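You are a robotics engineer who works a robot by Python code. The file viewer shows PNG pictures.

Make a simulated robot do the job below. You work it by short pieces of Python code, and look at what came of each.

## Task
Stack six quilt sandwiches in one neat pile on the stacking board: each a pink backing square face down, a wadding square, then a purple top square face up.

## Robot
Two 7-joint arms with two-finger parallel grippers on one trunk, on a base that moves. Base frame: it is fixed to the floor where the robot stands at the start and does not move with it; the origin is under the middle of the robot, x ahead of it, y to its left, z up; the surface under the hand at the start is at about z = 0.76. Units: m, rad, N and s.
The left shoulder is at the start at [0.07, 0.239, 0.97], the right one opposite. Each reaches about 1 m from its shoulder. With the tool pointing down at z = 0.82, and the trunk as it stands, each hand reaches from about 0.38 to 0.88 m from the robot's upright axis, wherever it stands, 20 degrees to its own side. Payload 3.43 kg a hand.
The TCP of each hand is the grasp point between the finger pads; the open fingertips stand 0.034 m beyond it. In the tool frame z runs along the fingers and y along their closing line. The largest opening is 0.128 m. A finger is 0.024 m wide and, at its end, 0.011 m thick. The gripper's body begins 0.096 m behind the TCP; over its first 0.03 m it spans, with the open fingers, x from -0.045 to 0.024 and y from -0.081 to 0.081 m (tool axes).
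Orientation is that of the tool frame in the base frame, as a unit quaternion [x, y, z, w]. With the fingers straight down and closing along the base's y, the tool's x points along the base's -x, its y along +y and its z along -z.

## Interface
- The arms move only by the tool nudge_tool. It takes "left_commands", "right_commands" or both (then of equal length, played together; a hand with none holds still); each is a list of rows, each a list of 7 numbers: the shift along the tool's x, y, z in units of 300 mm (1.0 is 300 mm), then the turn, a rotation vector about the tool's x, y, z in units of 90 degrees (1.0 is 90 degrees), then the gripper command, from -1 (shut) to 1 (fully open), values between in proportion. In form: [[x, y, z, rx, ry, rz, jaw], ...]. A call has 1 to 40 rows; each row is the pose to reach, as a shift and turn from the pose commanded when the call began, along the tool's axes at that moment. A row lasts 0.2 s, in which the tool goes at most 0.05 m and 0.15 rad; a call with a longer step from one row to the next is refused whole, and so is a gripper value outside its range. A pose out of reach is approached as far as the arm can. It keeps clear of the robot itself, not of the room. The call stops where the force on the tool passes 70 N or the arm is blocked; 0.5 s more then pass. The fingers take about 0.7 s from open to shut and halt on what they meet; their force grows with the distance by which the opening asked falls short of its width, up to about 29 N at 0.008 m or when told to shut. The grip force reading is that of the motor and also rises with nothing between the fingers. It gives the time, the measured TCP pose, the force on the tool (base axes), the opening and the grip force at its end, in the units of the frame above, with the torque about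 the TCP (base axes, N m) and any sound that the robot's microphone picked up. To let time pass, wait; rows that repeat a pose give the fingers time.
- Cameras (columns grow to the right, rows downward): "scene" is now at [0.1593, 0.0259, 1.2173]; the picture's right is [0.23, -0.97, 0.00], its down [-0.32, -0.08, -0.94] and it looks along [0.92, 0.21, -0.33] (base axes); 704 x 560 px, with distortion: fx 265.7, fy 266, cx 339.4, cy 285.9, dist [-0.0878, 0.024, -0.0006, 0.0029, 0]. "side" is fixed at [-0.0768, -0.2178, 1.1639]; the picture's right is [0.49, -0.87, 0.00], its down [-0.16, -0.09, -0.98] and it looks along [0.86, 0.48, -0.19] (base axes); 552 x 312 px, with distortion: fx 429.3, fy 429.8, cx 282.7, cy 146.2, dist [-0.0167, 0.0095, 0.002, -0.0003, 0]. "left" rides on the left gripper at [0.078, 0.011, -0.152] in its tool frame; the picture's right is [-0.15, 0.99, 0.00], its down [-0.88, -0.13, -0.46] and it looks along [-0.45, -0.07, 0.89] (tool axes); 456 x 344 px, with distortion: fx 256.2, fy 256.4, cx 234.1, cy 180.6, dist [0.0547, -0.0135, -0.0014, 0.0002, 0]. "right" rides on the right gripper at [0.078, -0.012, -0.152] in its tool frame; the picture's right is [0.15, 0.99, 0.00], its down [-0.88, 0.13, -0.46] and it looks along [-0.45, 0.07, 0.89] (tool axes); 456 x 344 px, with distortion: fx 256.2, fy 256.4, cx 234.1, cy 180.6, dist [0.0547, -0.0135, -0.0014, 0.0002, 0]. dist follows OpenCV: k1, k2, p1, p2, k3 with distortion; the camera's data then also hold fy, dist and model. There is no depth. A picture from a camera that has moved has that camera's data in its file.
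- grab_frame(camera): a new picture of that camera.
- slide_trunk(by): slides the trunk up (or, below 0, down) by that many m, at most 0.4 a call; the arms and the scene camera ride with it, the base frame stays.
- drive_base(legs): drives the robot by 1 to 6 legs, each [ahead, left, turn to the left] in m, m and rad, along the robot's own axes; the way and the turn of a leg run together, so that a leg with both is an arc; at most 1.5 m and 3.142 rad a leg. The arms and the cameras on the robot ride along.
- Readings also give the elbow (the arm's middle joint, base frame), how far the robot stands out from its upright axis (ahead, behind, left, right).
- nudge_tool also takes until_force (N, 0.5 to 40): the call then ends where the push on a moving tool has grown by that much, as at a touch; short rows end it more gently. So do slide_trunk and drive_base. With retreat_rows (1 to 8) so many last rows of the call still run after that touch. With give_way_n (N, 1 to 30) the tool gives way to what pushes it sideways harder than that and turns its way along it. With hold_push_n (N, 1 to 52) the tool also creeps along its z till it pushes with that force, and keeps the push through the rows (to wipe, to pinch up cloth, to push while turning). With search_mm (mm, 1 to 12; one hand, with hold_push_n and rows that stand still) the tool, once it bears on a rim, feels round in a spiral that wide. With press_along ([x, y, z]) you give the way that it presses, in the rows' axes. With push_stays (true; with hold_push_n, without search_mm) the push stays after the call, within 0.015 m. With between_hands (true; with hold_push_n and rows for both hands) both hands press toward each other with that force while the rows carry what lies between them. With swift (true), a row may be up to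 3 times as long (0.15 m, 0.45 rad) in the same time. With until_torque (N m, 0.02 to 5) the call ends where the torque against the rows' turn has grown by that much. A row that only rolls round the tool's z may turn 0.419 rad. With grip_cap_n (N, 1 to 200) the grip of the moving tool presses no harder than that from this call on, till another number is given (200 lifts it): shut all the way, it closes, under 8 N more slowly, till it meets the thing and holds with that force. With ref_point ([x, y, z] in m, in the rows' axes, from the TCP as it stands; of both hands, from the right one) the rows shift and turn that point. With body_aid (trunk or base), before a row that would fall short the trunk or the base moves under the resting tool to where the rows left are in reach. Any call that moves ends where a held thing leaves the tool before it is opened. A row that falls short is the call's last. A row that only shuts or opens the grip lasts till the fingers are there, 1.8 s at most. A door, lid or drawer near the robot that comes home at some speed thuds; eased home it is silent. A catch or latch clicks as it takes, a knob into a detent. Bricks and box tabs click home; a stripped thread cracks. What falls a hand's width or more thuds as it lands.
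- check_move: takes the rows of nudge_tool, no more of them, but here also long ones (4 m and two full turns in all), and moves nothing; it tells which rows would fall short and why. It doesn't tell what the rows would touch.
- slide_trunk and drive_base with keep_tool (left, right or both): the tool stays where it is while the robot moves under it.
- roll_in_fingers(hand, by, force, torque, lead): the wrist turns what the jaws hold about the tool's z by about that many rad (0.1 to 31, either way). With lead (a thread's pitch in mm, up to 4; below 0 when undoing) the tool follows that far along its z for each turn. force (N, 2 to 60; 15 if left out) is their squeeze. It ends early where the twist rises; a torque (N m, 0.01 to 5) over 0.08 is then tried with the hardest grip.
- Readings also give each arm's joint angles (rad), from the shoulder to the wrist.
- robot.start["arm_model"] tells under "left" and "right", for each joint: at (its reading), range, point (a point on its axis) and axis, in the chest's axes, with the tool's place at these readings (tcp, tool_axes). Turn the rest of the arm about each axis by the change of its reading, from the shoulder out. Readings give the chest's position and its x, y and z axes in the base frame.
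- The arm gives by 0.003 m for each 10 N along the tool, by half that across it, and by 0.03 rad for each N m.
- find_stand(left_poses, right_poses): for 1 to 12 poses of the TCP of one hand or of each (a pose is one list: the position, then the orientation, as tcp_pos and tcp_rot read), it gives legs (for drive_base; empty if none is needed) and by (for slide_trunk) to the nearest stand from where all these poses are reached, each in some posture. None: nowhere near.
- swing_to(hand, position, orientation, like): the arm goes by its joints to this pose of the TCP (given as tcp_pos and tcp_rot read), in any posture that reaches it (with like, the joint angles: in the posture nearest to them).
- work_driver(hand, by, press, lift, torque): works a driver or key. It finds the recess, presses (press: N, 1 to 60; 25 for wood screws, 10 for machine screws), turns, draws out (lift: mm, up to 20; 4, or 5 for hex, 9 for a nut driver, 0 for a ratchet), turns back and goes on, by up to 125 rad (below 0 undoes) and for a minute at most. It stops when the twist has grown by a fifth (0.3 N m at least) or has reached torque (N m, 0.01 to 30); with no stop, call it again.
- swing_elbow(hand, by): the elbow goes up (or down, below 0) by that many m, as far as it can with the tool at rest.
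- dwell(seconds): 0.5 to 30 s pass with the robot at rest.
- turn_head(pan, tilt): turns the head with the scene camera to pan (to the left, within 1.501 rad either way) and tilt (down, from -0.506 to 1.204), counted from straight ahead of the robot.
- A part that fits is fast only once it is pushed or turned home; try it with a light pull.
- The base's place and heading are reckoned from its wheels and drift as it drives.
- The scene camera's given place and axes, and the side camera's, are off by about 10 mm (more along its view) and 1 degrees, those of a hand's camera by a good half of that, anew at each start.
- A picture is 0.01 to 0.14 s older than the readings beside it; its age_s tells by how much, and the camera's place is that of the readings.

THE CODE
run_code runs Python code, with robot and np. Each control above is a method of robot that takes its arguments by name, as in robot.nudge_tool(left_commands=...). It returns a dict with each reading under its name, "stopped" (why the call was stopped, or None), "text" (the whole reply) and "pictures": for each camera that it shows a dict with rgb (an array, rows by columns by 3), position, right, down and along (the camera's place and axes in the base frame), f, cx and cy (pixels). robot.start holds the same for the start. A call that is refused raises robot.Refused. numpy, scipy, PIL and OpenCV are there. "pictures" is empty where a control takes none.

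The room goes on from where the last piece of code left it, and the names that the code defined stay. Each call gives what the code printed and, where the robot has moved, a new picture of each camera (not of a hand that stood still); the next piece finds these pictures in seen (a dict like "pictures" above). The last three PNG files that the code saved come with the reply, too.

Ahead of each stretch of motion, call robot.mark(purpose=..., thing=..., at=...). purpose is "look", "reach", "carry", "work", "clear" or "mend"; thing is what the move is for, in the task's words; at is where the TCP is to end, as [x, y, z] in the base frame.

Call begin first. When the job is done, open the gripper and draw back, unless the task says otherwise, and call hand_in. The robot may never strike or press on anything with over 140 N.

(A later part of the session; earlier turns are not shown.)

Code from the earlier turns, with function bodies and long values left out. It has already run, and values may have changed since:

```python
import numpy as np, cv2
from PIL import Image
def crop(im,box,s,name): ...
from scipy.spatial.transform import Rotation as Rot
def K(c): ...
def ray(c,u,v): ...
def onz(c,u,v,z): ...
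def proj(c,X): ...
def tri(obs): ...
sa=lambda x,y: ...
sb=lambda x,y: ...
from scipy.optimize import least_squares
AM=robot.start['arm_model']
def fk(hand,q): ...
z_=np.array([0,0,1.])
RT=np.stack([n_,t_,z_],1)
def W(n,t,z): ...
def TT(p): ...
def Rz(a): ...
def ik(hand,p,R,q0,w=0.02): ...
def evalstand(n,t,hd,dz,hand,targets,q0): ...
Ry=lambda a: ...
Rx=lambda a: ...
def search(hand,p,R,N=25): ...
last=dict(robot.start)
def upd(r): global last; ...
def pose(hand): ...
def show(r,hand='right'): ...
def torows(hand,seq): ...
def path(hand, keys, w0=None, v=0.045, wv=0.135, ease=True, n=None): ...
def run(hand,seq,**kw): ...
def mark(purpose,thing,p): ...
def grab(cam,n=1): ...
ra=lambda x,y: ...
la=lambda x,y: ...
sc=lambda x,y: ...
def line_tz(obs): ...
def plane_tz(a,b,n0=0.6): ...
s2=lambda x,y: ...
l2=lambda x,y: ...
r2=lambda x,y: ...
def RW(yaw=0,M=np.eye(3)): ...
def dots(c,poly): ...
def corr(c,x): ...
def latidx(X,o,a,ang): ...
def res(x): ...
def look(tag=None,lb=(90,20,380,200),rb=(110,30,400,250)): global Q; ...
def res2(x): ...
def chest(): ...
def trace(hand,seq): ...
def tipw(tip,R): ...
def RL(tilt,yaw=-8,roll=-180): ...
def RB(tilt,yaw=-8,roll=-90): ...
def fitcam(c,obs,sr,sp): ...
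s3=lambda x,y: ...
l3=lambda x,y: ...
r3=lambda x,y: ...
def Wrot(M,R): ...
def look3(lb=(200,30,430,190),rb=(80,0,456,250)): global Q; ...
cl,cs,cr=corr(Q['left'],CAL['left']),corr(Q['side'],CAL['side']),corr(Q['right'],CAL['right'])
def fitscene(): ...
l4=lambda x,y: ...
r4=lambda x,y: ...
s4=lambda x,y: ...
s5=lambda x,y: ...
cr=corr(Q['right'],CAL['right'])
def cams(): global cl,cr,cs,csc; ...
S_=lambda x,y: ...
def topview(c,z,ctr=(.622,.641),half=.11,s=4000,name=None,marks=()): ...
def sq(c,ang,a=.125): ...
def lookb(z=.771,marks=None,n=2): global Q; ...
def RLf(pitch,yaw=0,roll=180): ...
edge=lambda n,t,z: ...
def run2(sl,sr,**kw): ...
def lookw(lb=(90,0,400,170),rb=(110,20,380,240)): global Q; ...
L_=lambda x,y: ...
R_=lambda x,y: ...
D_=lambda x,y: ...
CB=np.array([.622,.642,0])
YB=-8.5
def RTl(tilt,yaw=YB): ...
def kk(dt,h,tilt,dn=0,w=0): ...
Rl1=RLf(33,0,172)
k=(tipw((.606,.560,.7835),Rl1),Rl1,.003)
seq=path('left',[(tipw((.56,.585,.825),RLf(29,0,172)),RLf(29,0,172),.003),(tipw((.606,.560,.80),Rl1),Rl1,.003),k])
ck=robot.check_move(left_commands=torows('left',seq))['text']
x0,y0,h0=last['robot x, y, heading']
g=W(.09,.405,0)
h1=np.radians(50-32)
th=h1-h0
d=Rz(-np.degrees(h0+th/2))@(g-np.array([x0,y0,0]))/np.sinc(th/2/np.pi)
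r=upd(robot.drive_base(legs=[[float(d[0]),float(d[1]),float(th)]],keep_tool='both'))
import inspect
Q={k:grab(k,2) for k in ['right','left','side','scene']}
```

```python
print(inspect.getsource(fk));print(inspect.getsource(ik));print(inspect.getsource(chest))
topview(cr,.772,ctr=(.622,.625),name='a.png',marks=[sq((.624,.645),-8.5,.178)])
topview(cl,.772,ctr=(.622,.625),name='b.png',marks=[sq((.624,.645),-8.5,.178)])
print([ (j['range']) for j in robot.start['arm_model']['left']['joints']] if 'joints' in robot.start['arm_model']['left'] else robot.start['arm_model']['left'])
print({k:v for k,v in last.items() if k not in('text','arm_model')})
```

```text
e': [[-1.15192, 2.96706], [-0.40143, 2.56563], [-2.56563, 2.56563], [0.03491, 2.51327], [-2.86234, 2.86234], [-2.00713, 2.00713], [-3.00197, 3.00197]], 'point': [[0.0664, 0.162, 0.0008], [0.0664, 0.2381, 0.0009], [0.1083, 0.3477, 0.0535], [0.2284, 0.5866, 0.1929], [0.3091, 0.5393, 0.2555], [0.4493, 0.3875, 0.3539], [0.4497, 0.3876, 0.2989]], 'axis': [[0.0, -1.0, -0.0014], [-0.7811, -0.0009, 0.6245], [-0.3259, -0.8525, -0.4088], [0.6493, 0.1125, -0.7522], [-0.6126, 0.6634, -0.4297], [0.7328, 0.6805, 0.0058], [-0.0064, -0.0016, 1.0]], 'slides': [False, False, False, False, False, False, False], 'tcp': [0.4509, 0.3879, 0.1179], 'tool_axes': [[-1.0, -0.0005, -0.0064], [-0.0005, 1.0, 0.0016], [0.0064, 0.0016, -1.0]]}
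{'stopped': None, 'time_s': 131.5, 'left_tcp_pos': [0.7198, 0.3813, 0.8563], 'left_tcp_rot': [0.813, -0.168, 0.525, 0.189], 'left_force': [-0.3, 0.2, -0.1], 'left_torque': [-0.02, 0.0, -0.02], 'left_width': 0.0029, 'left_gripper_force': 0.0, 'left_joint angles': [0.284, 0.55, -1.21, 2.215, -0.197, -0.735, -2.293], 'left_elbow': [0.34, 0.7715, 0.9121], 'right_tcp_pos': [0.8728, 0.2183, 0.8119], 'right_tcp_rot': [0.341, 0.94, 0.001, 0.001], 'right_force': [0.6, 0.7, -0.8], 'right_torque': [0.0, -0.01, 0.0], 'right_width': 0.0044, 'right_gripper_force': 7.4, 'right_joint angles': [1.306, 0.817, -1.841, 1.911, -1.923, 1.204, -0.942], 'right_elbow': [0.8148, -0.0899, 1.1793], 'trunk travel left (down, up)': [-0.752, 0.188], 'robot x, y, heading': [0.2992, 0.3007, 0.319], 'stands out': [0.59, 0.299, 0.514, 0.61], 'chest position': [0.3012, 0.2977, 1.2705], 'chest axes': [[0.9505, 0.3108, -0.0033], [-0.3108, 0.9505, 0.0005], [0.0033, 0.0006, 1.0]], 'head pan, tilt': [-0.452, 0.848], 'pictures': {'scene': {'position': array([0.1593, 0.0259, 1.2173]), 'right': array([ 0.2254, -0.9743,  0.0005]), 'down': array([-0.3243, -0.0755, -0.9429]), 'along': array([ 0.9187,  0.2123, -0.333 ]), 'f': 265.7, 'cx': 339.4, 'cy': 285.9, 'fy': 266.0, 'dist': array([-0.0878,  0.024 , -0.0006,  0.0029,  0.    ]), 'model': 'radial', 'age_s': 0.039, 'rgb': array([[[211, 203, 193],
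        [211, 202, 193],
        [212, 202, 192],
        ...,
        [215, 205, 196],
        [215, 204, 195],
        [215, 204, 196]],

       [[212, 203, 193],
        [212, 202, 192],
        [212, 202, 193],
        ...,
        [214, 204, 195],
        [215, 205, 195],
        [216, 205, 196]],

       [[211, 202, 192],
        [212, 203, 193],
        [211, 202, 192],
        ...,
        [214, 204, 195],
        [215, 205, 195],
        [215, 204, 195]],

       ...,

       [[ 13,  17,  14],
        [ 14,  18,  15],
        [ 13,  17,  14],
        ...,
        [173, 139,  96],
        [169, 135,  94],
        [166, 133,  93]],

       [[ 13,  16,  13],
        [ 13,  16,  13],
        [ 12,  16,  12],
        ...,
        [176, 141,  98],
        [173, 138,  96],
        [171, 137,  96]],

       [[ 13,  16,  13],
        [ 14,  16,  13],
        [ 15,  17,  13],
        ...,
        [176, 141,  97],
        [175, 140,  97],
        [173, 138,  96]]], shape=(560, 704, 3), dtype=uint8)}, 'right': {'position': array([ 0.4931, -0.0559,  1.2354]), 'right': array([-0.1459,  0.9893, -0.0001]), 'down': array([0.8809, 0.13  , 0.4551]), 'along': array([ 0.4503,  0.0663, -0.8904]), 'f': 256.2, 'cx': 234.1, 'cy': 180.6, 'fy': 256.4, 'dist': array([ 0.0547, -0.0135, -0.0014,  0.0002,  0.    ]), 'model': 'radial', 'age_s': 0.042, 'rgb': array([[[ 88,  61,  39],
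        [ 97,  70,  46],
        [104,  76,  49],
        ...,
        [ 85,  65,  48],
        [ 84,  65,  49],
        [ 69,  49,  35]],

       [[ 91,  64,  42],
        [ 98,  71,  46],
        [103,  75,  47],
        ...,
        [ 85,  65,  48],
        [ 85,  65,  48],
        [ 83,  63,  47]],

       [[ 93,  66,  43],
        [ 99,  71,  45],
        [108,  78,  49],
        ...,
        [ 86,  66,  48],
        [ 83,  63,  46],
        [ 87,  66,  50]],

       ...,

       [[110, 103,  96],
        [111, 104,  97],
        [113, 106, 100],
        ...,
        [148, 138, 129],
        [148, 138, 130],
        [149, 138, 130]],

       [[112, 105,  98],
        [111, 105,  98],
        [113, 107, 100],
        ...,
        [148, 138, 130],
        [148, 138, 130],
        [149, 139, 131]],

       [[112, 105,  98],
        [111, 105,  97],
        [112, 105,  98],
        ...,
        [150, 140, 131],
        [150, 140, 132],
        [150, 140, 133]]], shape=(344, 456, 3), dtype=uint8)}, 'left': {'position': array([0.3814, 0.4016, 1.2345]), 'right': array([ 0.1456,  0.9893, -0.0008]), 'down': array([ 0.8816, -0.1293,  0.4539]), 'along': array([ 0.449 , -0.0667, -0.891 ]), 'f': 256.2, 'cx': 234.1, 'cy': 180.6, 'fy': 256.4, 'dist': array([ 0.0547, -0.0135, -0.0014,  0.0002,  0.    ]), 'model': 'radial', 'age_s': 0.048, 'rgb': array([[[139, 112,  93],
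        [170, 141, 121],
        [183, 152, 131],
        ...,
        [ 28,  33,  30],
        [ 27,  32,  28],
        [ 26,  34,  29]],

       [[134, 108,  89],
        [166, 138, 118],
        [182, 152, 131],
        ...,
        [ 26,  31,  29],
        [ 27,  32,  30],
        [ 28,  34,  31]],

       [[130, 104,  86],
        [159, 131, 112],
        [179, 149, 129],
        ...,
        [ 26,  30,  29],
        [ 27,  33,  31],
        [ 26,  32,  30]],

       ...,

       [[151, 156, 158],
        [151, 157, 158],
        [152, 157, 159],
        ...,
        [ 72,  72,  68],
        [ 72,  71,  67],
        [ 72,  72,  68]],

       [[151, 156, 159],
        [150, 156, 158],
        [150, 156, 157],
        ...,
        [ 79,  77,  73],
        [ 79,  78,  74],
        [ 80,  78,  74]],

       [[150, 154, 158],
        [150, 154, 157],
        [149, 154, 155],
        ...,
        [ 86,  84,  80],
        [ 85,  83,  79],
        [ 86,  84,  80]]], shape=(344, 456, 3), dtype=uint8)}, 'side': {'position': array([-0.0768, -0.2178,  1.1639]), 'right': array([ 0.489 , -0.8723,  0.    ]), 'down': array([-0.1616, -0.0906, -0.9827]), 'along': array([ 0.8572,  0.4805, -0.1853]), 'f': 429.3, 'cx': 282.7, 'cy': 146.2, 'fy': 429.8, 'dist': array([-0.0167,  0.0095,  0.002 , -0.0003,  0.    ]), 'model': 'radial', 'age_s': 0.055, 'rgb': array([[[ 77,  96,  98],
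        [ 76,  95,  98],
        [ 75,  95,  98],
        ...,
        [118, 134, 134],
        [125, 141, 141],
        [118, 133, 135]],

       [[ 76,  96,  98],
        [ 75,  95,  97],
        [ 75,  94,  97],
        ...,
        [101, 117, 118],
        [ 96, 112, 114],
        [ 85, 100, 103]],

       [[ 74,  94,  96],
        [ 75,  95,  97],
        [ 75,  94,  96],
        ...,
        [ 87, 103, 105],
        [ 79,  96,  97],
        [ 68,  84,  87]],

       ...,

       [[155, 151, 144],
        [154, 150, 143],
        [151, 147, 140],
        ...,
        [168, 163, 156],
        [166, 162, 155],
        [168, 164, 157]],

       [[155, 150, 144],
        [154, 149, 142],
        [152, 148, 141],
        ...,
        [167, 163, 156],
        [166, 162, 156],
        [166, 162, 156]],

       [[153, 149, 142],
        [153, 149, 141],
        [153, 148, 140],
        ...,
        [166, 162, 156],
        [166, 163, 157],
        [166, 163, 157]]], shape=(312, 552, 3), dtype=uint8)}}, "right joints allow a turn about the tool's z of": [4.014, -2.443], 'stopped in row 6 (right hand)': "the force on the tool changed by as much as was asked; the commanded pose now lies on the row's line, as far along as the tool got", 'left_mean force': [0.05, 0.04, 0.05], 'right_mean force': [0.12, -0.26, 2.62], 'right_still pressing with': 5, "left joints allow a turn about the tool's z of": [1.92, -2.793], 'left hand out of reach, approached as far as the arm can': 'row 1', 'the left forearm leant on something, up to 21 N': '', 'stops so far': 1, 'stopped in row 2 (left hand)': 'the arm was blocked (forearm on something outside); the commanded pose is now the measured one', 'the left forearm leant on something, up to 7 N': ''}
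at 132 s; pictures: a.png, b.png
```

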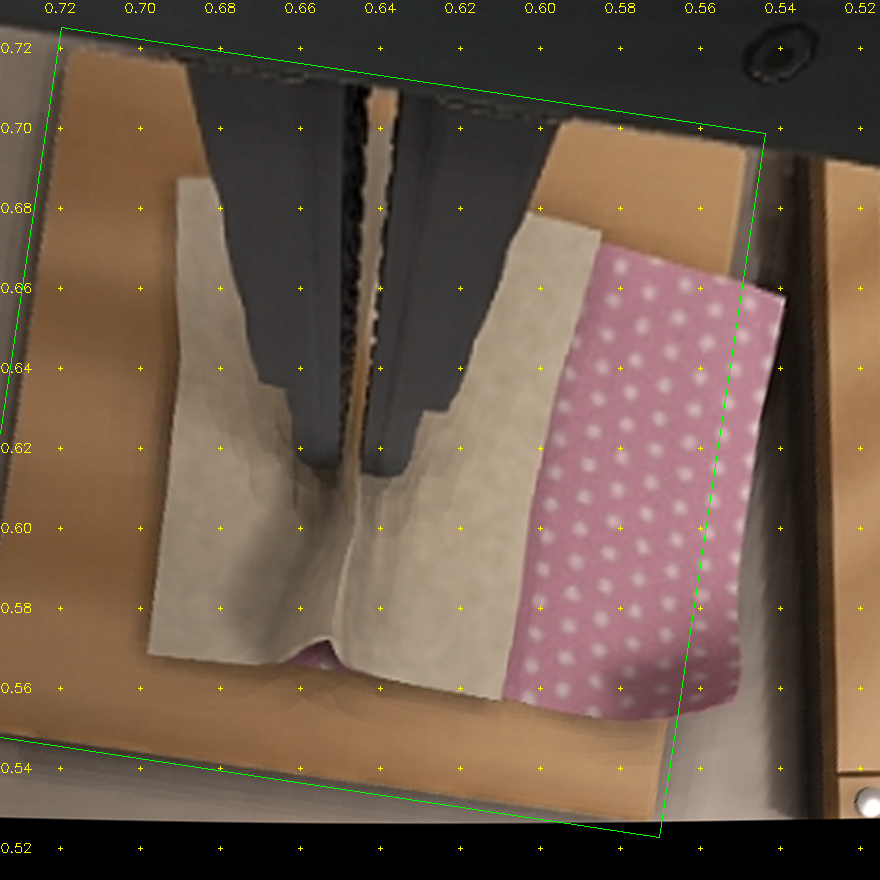

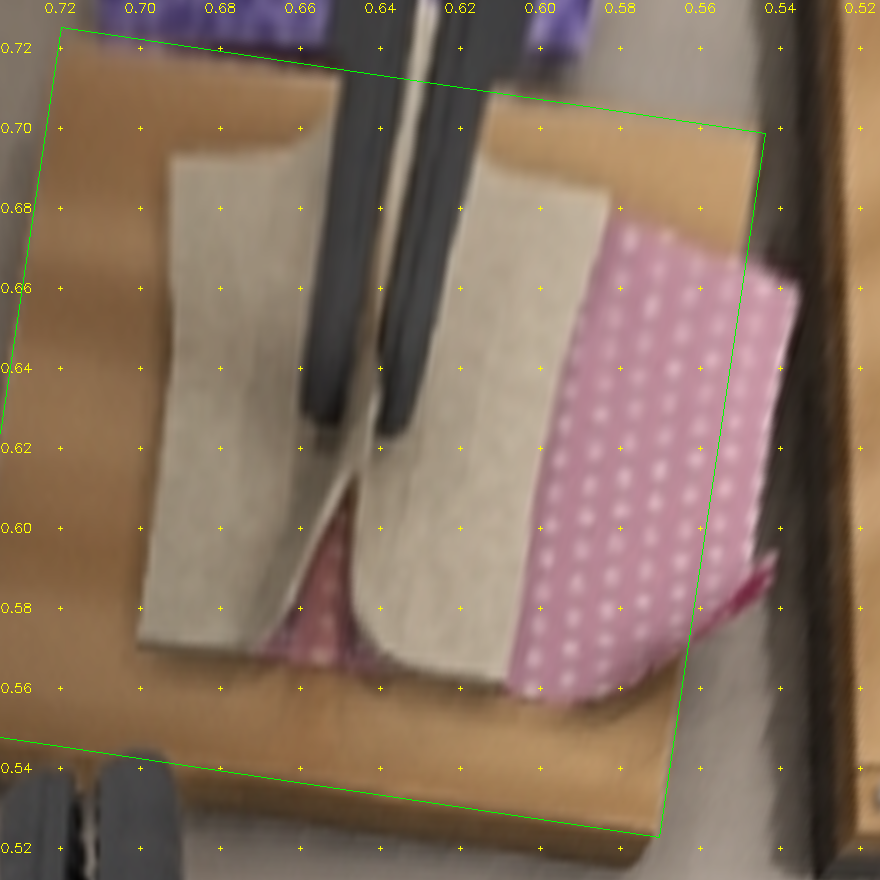

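```python
for k in list(last):
    if k=='pictures' or 'stopped in' in k or 'leant' in k or 'out of reach' in k or 'still press' in k: last.pop(k)
```

```text
at 132 s; pictures: none, as the robot has not moved
```

```python
def ikE(hand,p,R,q0,ez=None,et=None):
    Rc_,pc_=chest();lo,hi=np.array(AM[hand]['range']).T;pl,Rl=Rc_.T@(p-pc_),Rc_.T@R
    def f(q):
        a,b,pp=fk(hand,q);e=TT(Rc_@pp[3]+pc_)
        return np.r_[(a-pl)*10,Rot.from_matrix(b@Rl.T).as_rotvec()*2,0.003*(q-q0),0 if ez is None else e[2]-ez,0 if et is None else e[1]-et]
    r=least_squares(f,np.clip(q0,lo+.03,hi-.03),bounds=(lo+.02,hi-.02));return r.x,np.linalg.norm(r.fun[:6])
def fkT(hand,q):
    Rc_,pc_=chest();a,b,pp=fk(hand,q);return TT(Rc_@a+pc_),RT.T@Rc_@b,TT(pp@Rc_.T+pc_)
ql=np.array(last['left_joint angles'])
print(fkT('left',ql)[2].round(3))
Rl=RLf(33,-4,176)
for et in [.55,.6,.65,.7,.75,.8]:
    q,e=ikE('left',edge(.598,.571,.80),Rl,ql,et=et);a,b,pp=fkT('left',q);print(et,round(e,4),q.round(2),'elb',pp[3].round(2),'wr',pp[5].round(2))
trace('left',path('left',[(edge(.598,.571,.80),Rl,0)]))
```

```text
[[ 0.016  0.567  1.271]
 [-0.043  0.615  1.271]
 [-0.075  0.682  1.166]
 [-0.119  0.834  0.909]
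 [-0.013  0.799  0.902]
 [ 0.189  0.701  0.946]
 [ 0.24   0.702  0.926]]
0.55 0.0193 [ 0.13 -0.1  -0.99  1.82 -0.02 -0.98 -2.98] elb [0.06 0.63 0.85] wr [0.38 0.58 0.96]
0.6 0.0074 [ 0.13 -0.1  -1.    1.82 -0.01 -0.98 -2.98] elb [0.06 0.63 0.85] wr [0.38 0.58 0.96]
0.65 0.0 [ 0.18 -0.07 -1.05  1.82 -0.01 -0.98 -2.91] elb [0.06 0.65 0.86] wr [0.38 0.58 0.96]
0.7 0.0 [ 0.3  -0.01 -1.18  1.82 -0.03 -0.98 -2.71] elb [0.07 0.7  0.87] wr [0.38 0.58 0.96]
0.75 0.0 [ 0.43  0.03 -1.33  1.82 -0.04 -0.99 -2.5 ] elb [0.09 0.75 0.89] wr [0.38 0.58 0.96]
0.8 0.0 [ 0.6   0.06 -1.51  1.82 -0.06 -1.   -2.25] elb [0.12 0.8  0.92] wr [0.38 0.58 0.96]
0 0.0 [ 0.32  0.49 -1.24  2.18 -0.17 -0.78 -2.32] elb [-0.09  0.83  0.9 ] wr [0.21 0.69 0.95]
3 0.0 [ 0.43  0.19 -1.34  1.96 -0.09 -0.96 -2.41] elb [0.04 0.79 0.89] wr [0.32 0.62 0.95]
5 0.0 [ 0.47  0.04 -1.37  1.82 -0.05 -0.99 -2.44] elb [0.1  0.76 0.89] wr [0.38 0.58 0.96]
at 132 s; pictures: none, as the robot has not moved
```

```python
pt=edge(.603,.565,.790)
qt,e=ikE('left',pt,Rl,ql,et=.69)
for s in np.linspace(0,1,6):
    a,b,pp=fkT('left',ql+(qt-ql)*s);print((a+.034*b[:,2]).round(3),'elb',pp[3].round(2))
mark('mend','pink backing square',pt)
r=upd(robot.swing_to(hand='left',position=pt.tolist(),orientation=Rot.from_matrix(Rl).as_quat().tolist(),like=qt.tolist()));show(r,'left')
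Q={k:grab(k,2) for k in ['right','left','side']};cams()
topview(cr,.772,ctr=(.622,.625),name='a.png')
Image.fromarray(Q['left']['rgb']).resize((456*3,344*3),Image.LANCZOS).save('b.png')
```

```text
[0.44  0.704 0.846] elb [-0.12  0.83  0.91]
[0.476 0.686 0.828] elb [-0.08  0.81  0.89]
[0.511 0.662 0.814] elb [-0.04  0.78  0.88]
[0.545 0.634 0.804] elb [-0.    0.75  0.87]
[0.578 0.601 0.799] elb [0.04 0.72 0.86]
[0.609 0.563 0.799] elb [0.07 0.69 0.86]
left t=133.8 ntz [0.5808 0.5648 0.8179] rot [  85.3   -5.8 -158.3] F [ 0.3  0.3 -0.2] w 0.0029 gf 0.0 elb [0.07 0.7  0.86] q [ 0.3  -0.02 -1.19  1.78 -0.05 -0.96 -2.69] stop None
at 134 s; pictures: scene, left, side, a.png, b.png
```

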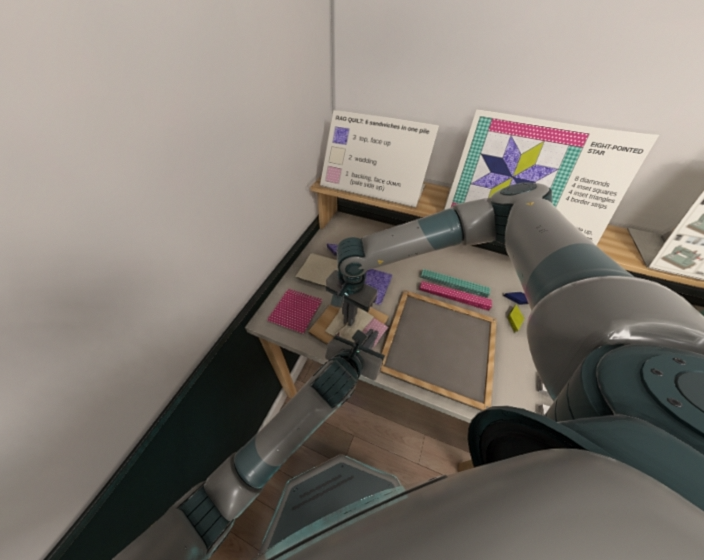

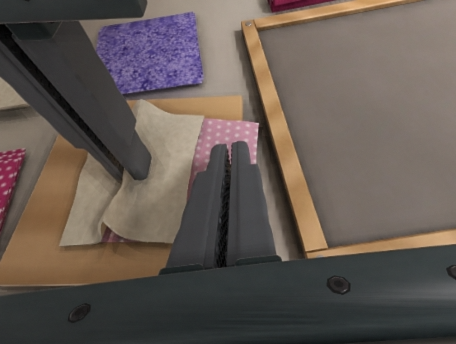

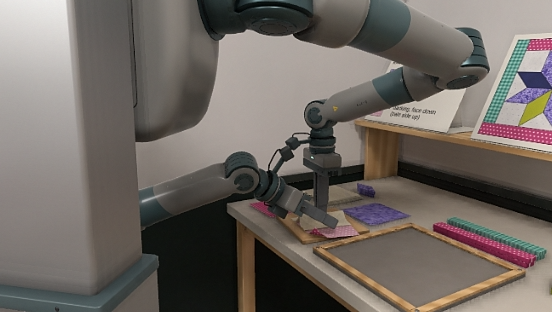

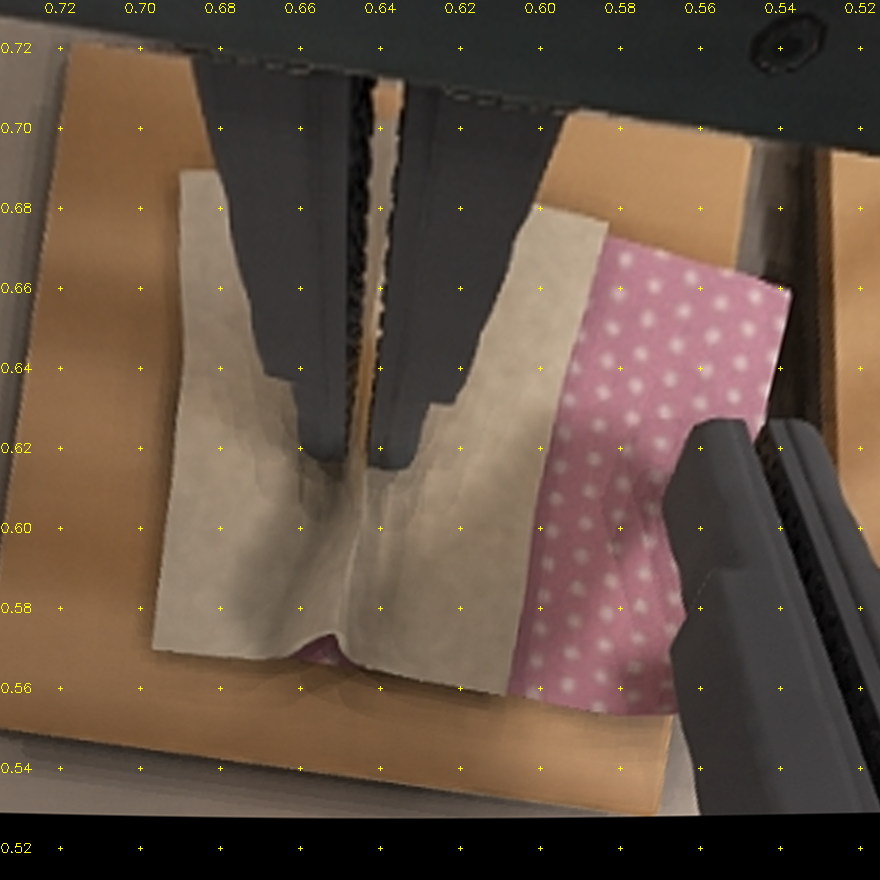

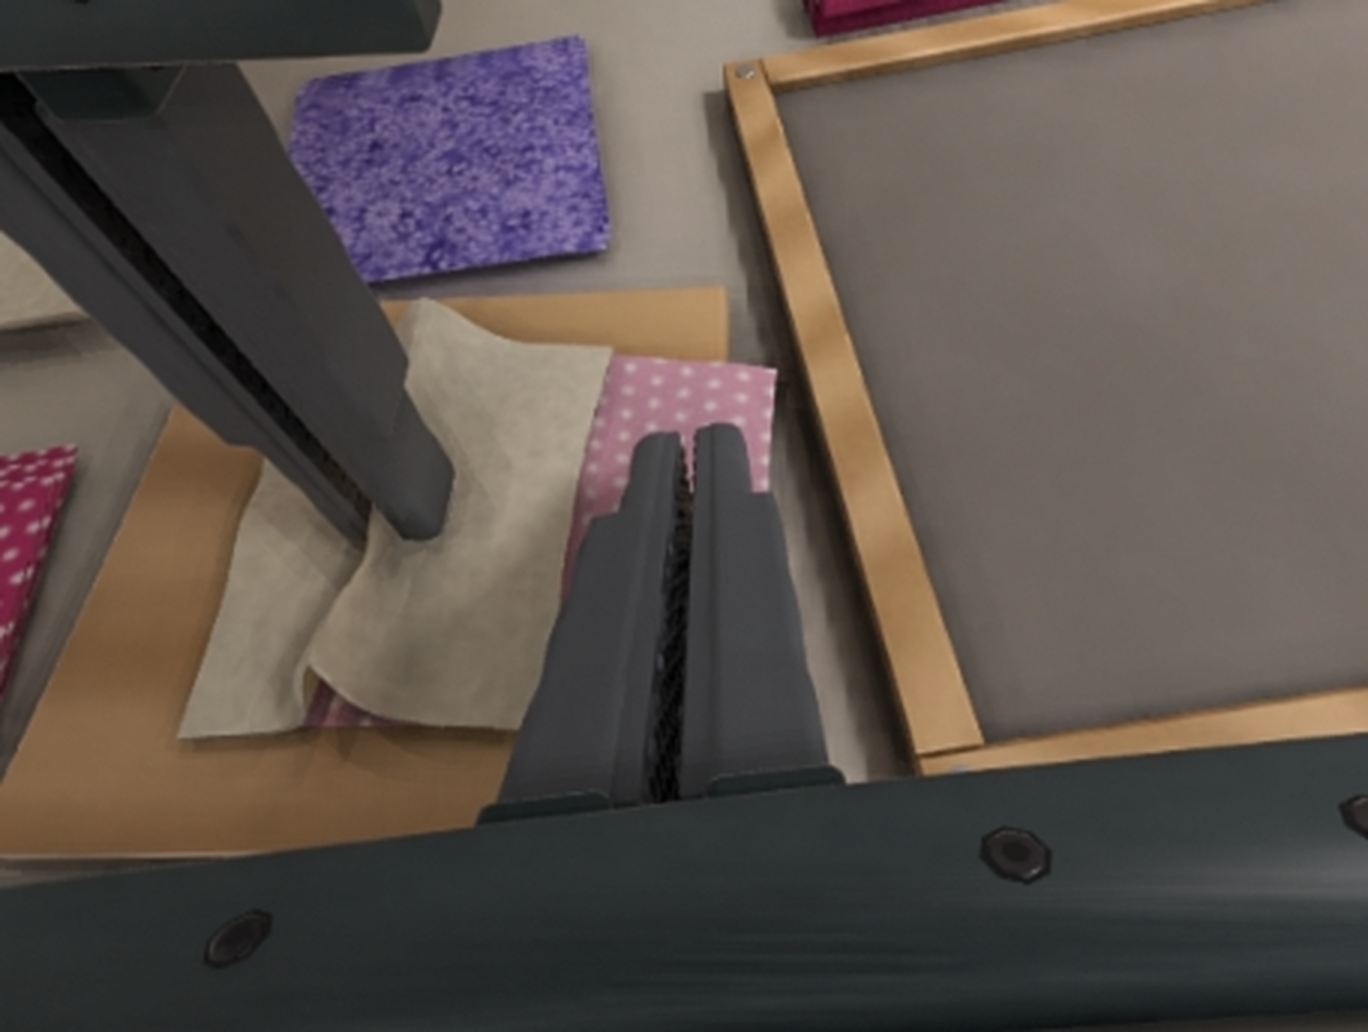

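```python
mark('mend','pink backing square',edge(.607,.590,.774))
p0,_=pose('left')
r=run('left',[(edge(.603,.565,.782),Rl,0),(edge(.603,.565,.770),Rl,0)],until_force=1.5)
p0,Rq=pose('left')
tb3=np.array([np.sin(np.radians(8.5)),np.cos(np.radians(8.5)),0]);nb3=np.array([tb3[1],-tb3[0],0])
if r['stopped']:
    seq=[(p0+RT@tb3*d,Rq,0) for d in [0,.004,.009,.014,.019,.023,.025]]
    r=run('left',seq,hold_push_n=2,press_along=(Rq.T@-z_).tolist())
Q={k:grab(k,2) for k in ['right','left','side']};cams()
topview(cr,.772,ctr=(.622,.635),name='a.png')
Image.fromarray(Q['left']['rgb']).resize((456*3,344*3),Image.LANCZOS).save('b.png')
```

```text
left t=135.3 ntz [0.5788 0.5646 0.801 ] rot [-86.2   6.3 157.8] F [ 0.6 -0.3  1.7] w 0.0001 gf 22.7 elb [0.07 0.7  0.87] q [ 0.31 -0.   -1.22  1.75 -0.07 -0.91 -2.65] stop stopped in row 2 (left hand): the force on the tool changed by as much as was asked; the commanded pose now lies on the row's line, as far along as the tool got
left t=137.2 ntz [0.5832 0.589  0.8024] rot [  86.1   -6.6 -157.8] F [-1.  -1.1  2.7] w 0.0001 gf 22.8 elb [0.07 0.72 0.87] q [ 0.35  0.02 -1.21  1.74 -0.02 -0.88 -2.65] stop None
at 137 s; pictures: scene, left, side, a.png, b.png
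```

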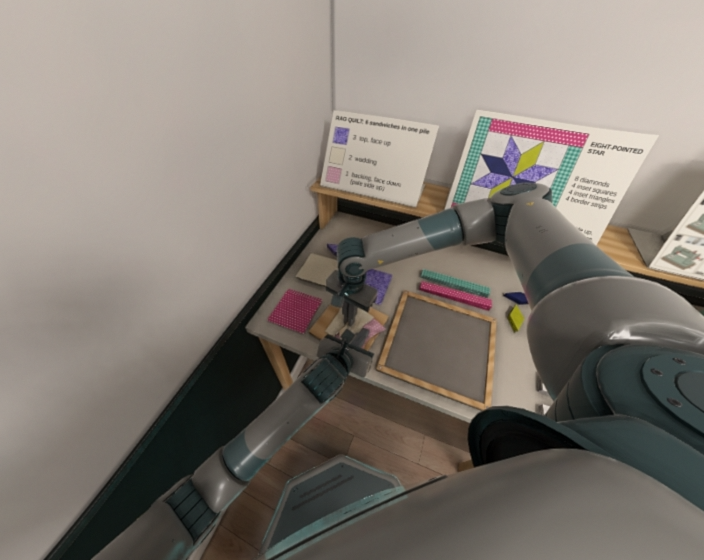

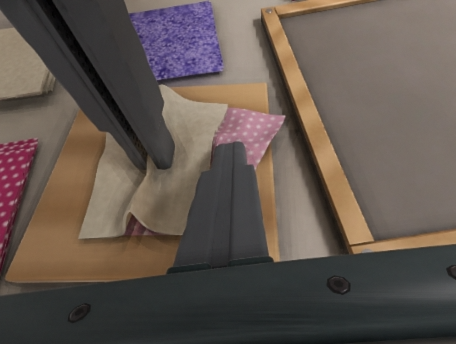

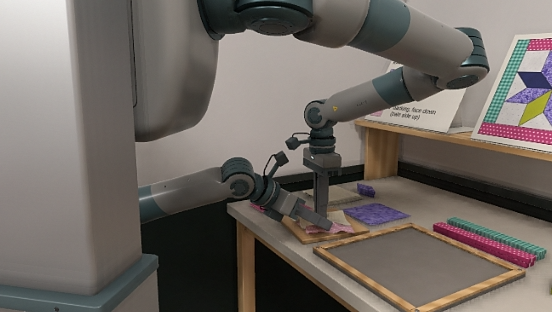

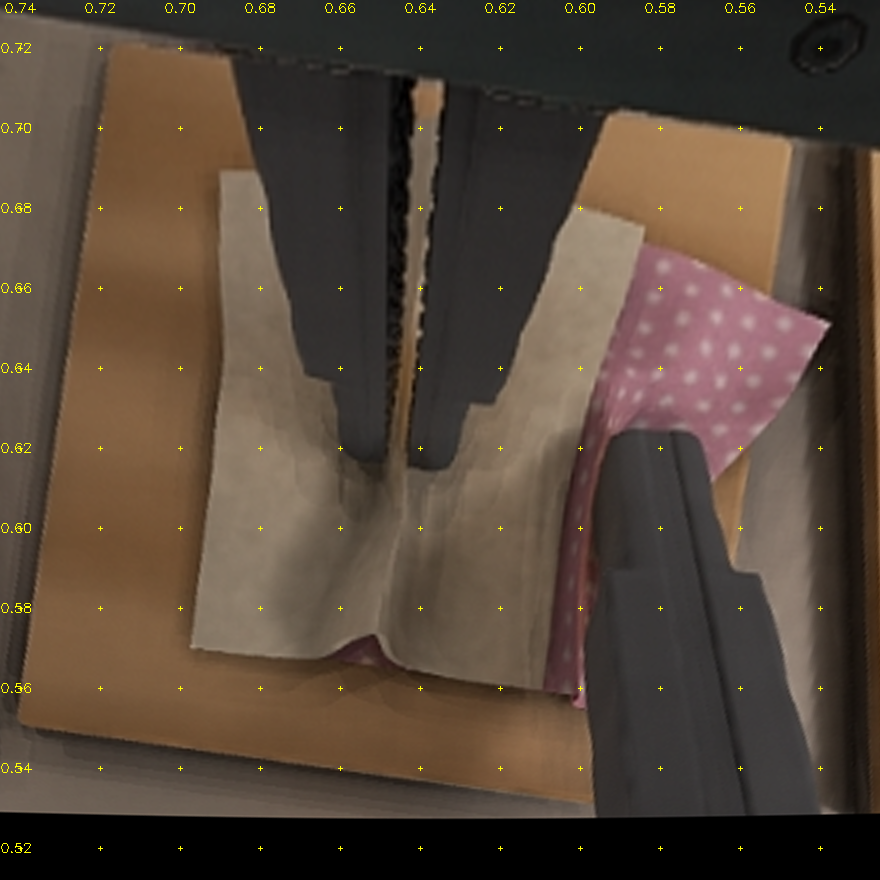

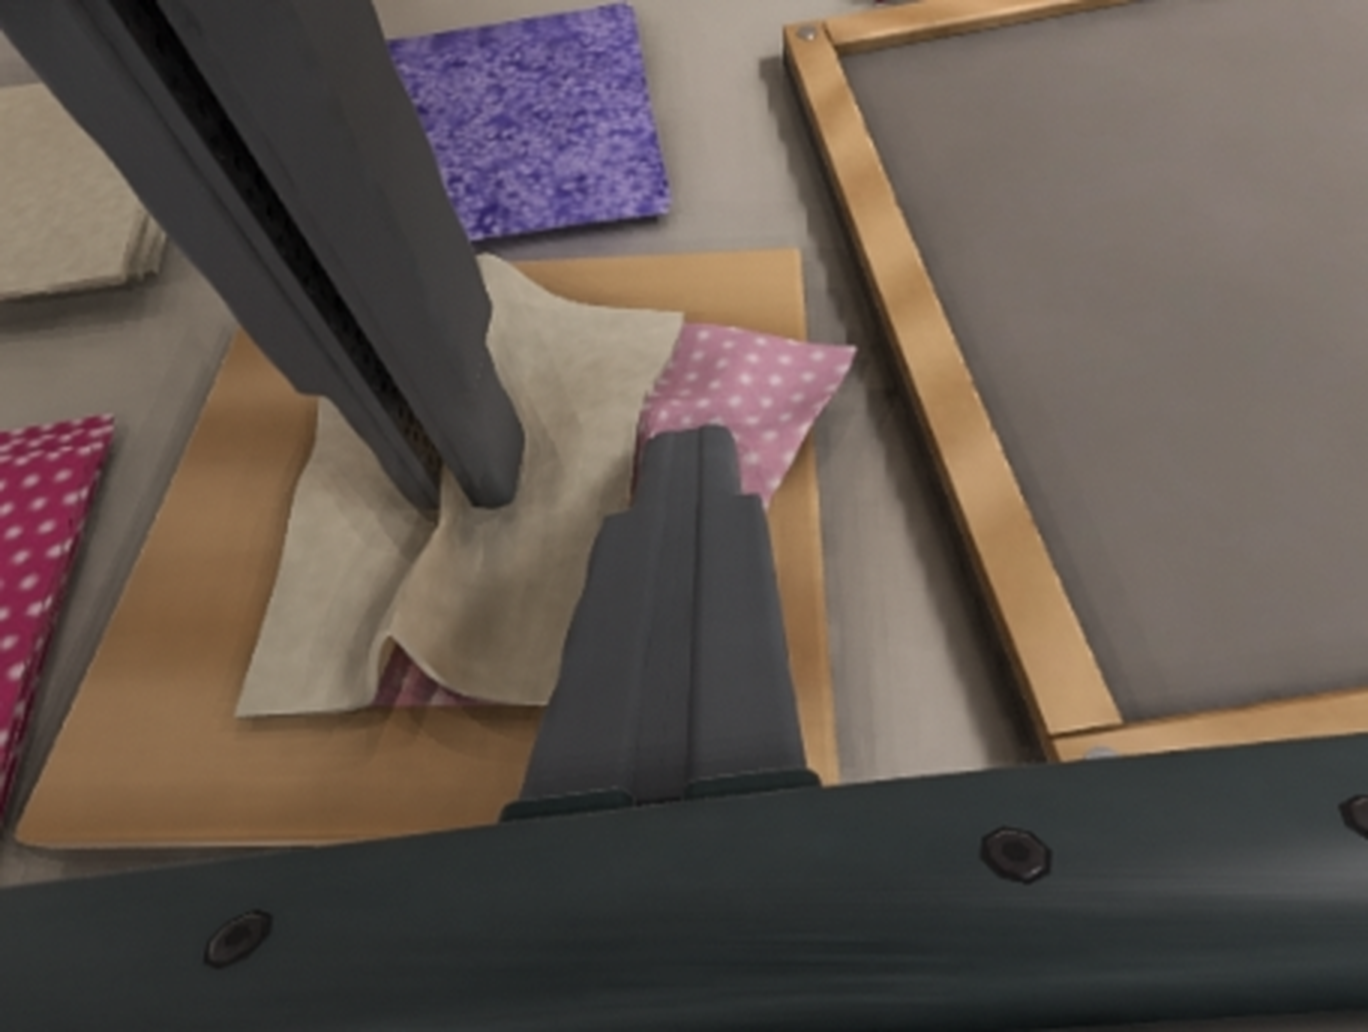

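```python
pr,Rr=pose('right')
mark('mend','wadding square',pr+z_*.012)
r=run('right',[(pr+z_*.006,Rr,0),(pr+z_*.012,Rr,0)])
Q={k:grab(k,2) for k in ['right','left','side']};cams()
topview(cr,.772,ctr=(.622,.635),name='a.png')
crop(Q['left']['rgb'],(40,50,320,270),4,'b.png');crop(Q['side']['rgb'],(270,180,380,255),9,'c.png')
```

```text
right t=138.1 ntz [0.6253 0.6458 0.824 ] rot [ 0.3 -0.2 -7.9] F [ 0.  -0.4 -0.6] w 0.0044 gf 6.6 elb [0.74 0.35 1.19] q [ 1.32  0.83 -1.83  1.93 -1.91  1.22 -0.94] stop None
at 138 s; pictures: scene, right, side, a.png, b.png, c.png
```

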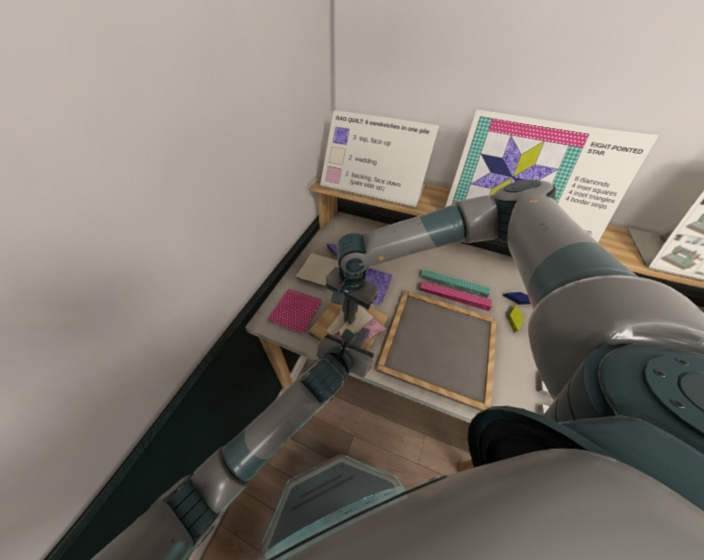

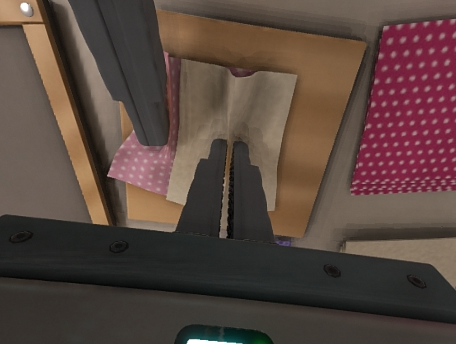

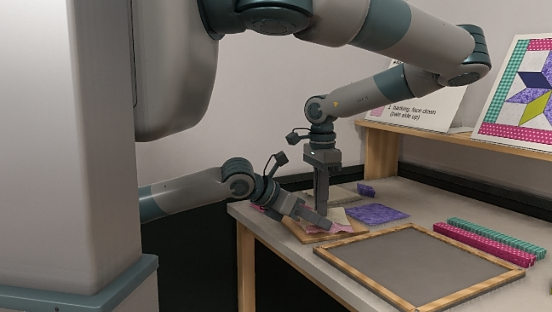

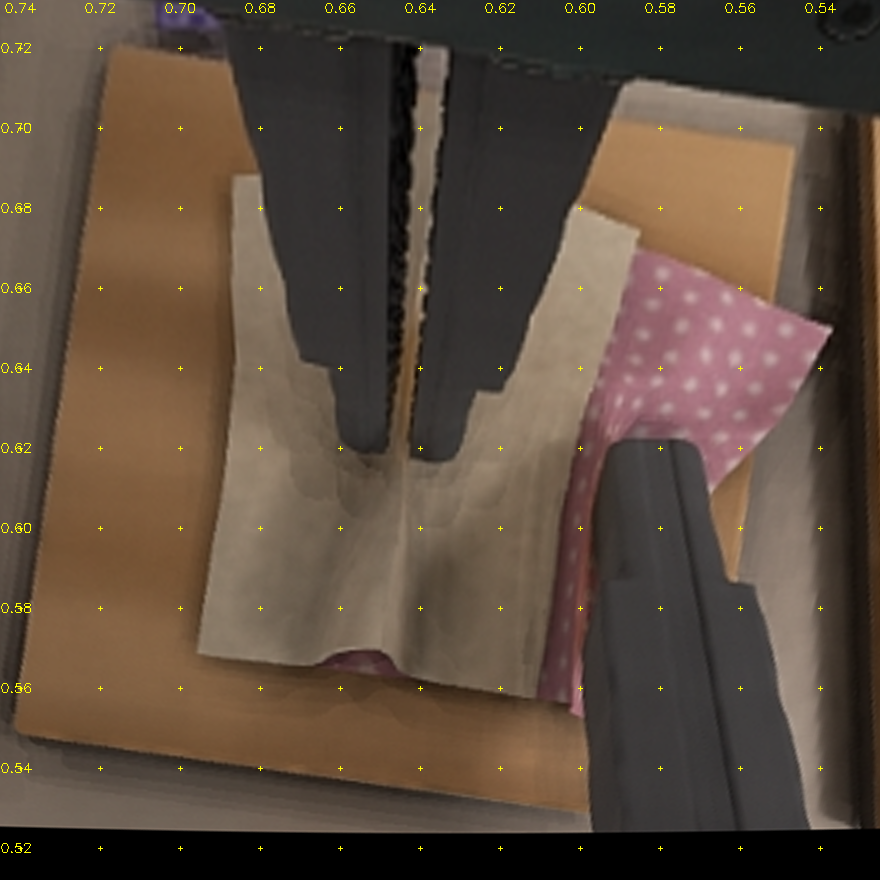

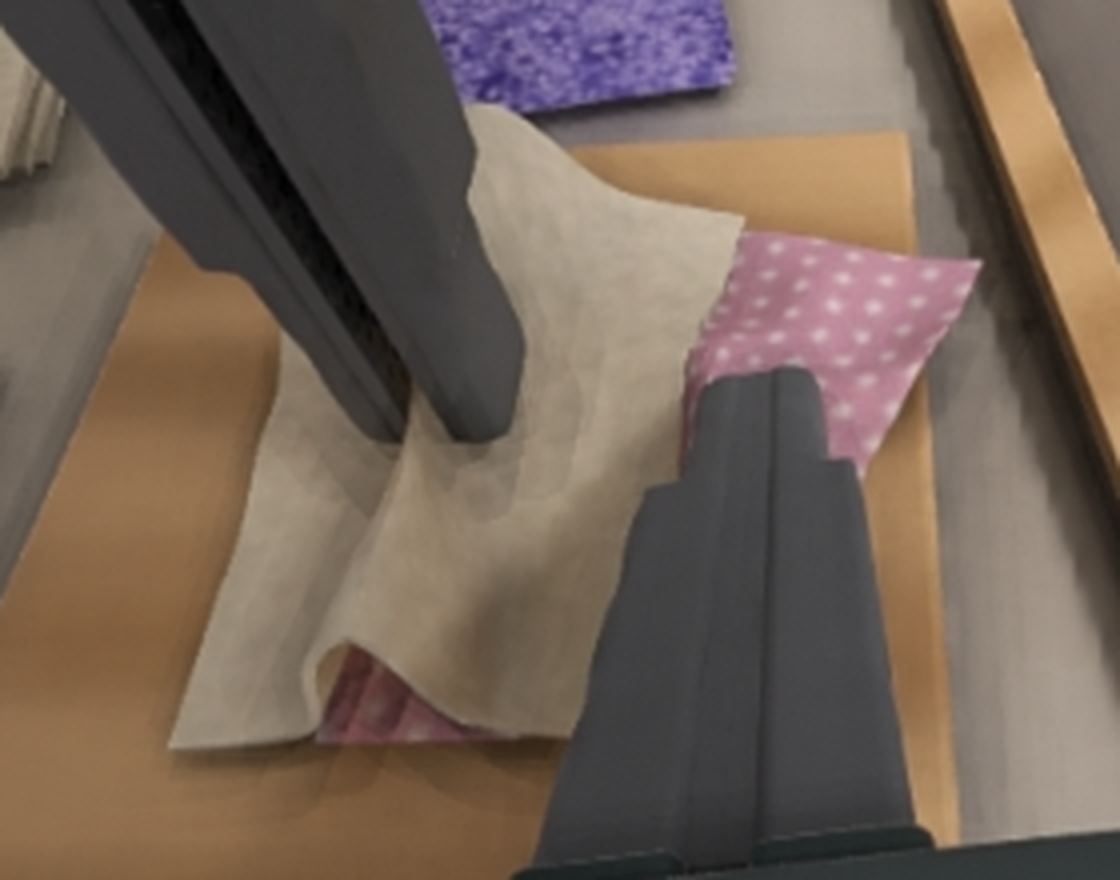

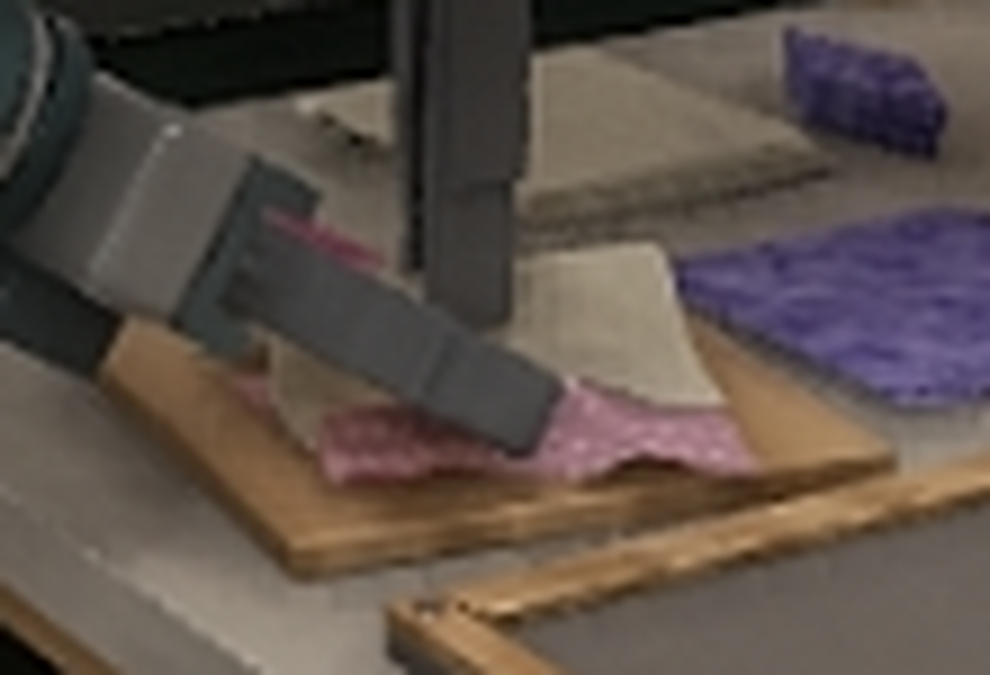

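```python
pr,Rr=pose('right');Rr=RW(-8)
mark('mend','pink backing square',W(.628,.672,.808))
r=run('right',[(W(.6245,.6465,.814),Rr,0),(W(.6245,.6465,.803),Rr,0)],until_force=1.5)
p0,_=pose('right')
if r['stopped']:
    r=run('right',[(p0+RT@tb3*d,Rr,0) for d in [0,.004,.009,.014,.019,.023,.026]],hold_push_n=2)
show(last,'left')
Q={k:grab(k,2) for k in ['right','left','side']};cams()
topview(cr,.772,ctr=(.622,.645),name='a.png')
crop(Q['left']['rgb'],(20,50,320,270),4,'b.png');crop(Q['side']['rgb'],(270,180,380,255),9,'c.png')
```

```text
right t=139.6 ntz [0.6254 0.6452 0.8095] rot [ 0.1  0.  -7.9] F [-0.3  0.1  2.1] w 0.0044 gf 7.0 elb [0.74 0.36 1.18] q [ 1.3   0.82 -1.84  1.91 -1.93  1.21 -0.94] stop stopped in row 2 (right hand): the force on the tool changed by as much as was asked; the commanded pose now lies on the row's line, as far along as the tool got
right t=141.5 ntz [0.6285 0.6717 0.8099] rot [-0.1  0.1 -8. ] F [ 0.3 -0.4  2.6] w 0.0045 gf 7.2 elb [0.73 0.38 1.18] q [ 1.3   0.76 -1.82  1.83 -1.89  1.21 -0.97] stop None
left t=141.5 ntz [0.5833 0.5891 0.8026] rot [  86.2   -6.2 -157.8] F [-0.3  0.7  0.8] w 0.0001 gf 22.8 elb [0.07 0.72 0.87] q [ 0.35  0.02 -1.21  1.74 -0.02 -0.89 -2.65] stop None
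at 142 s; pictures: scene, right, side, a.png, b.png, c.png
```

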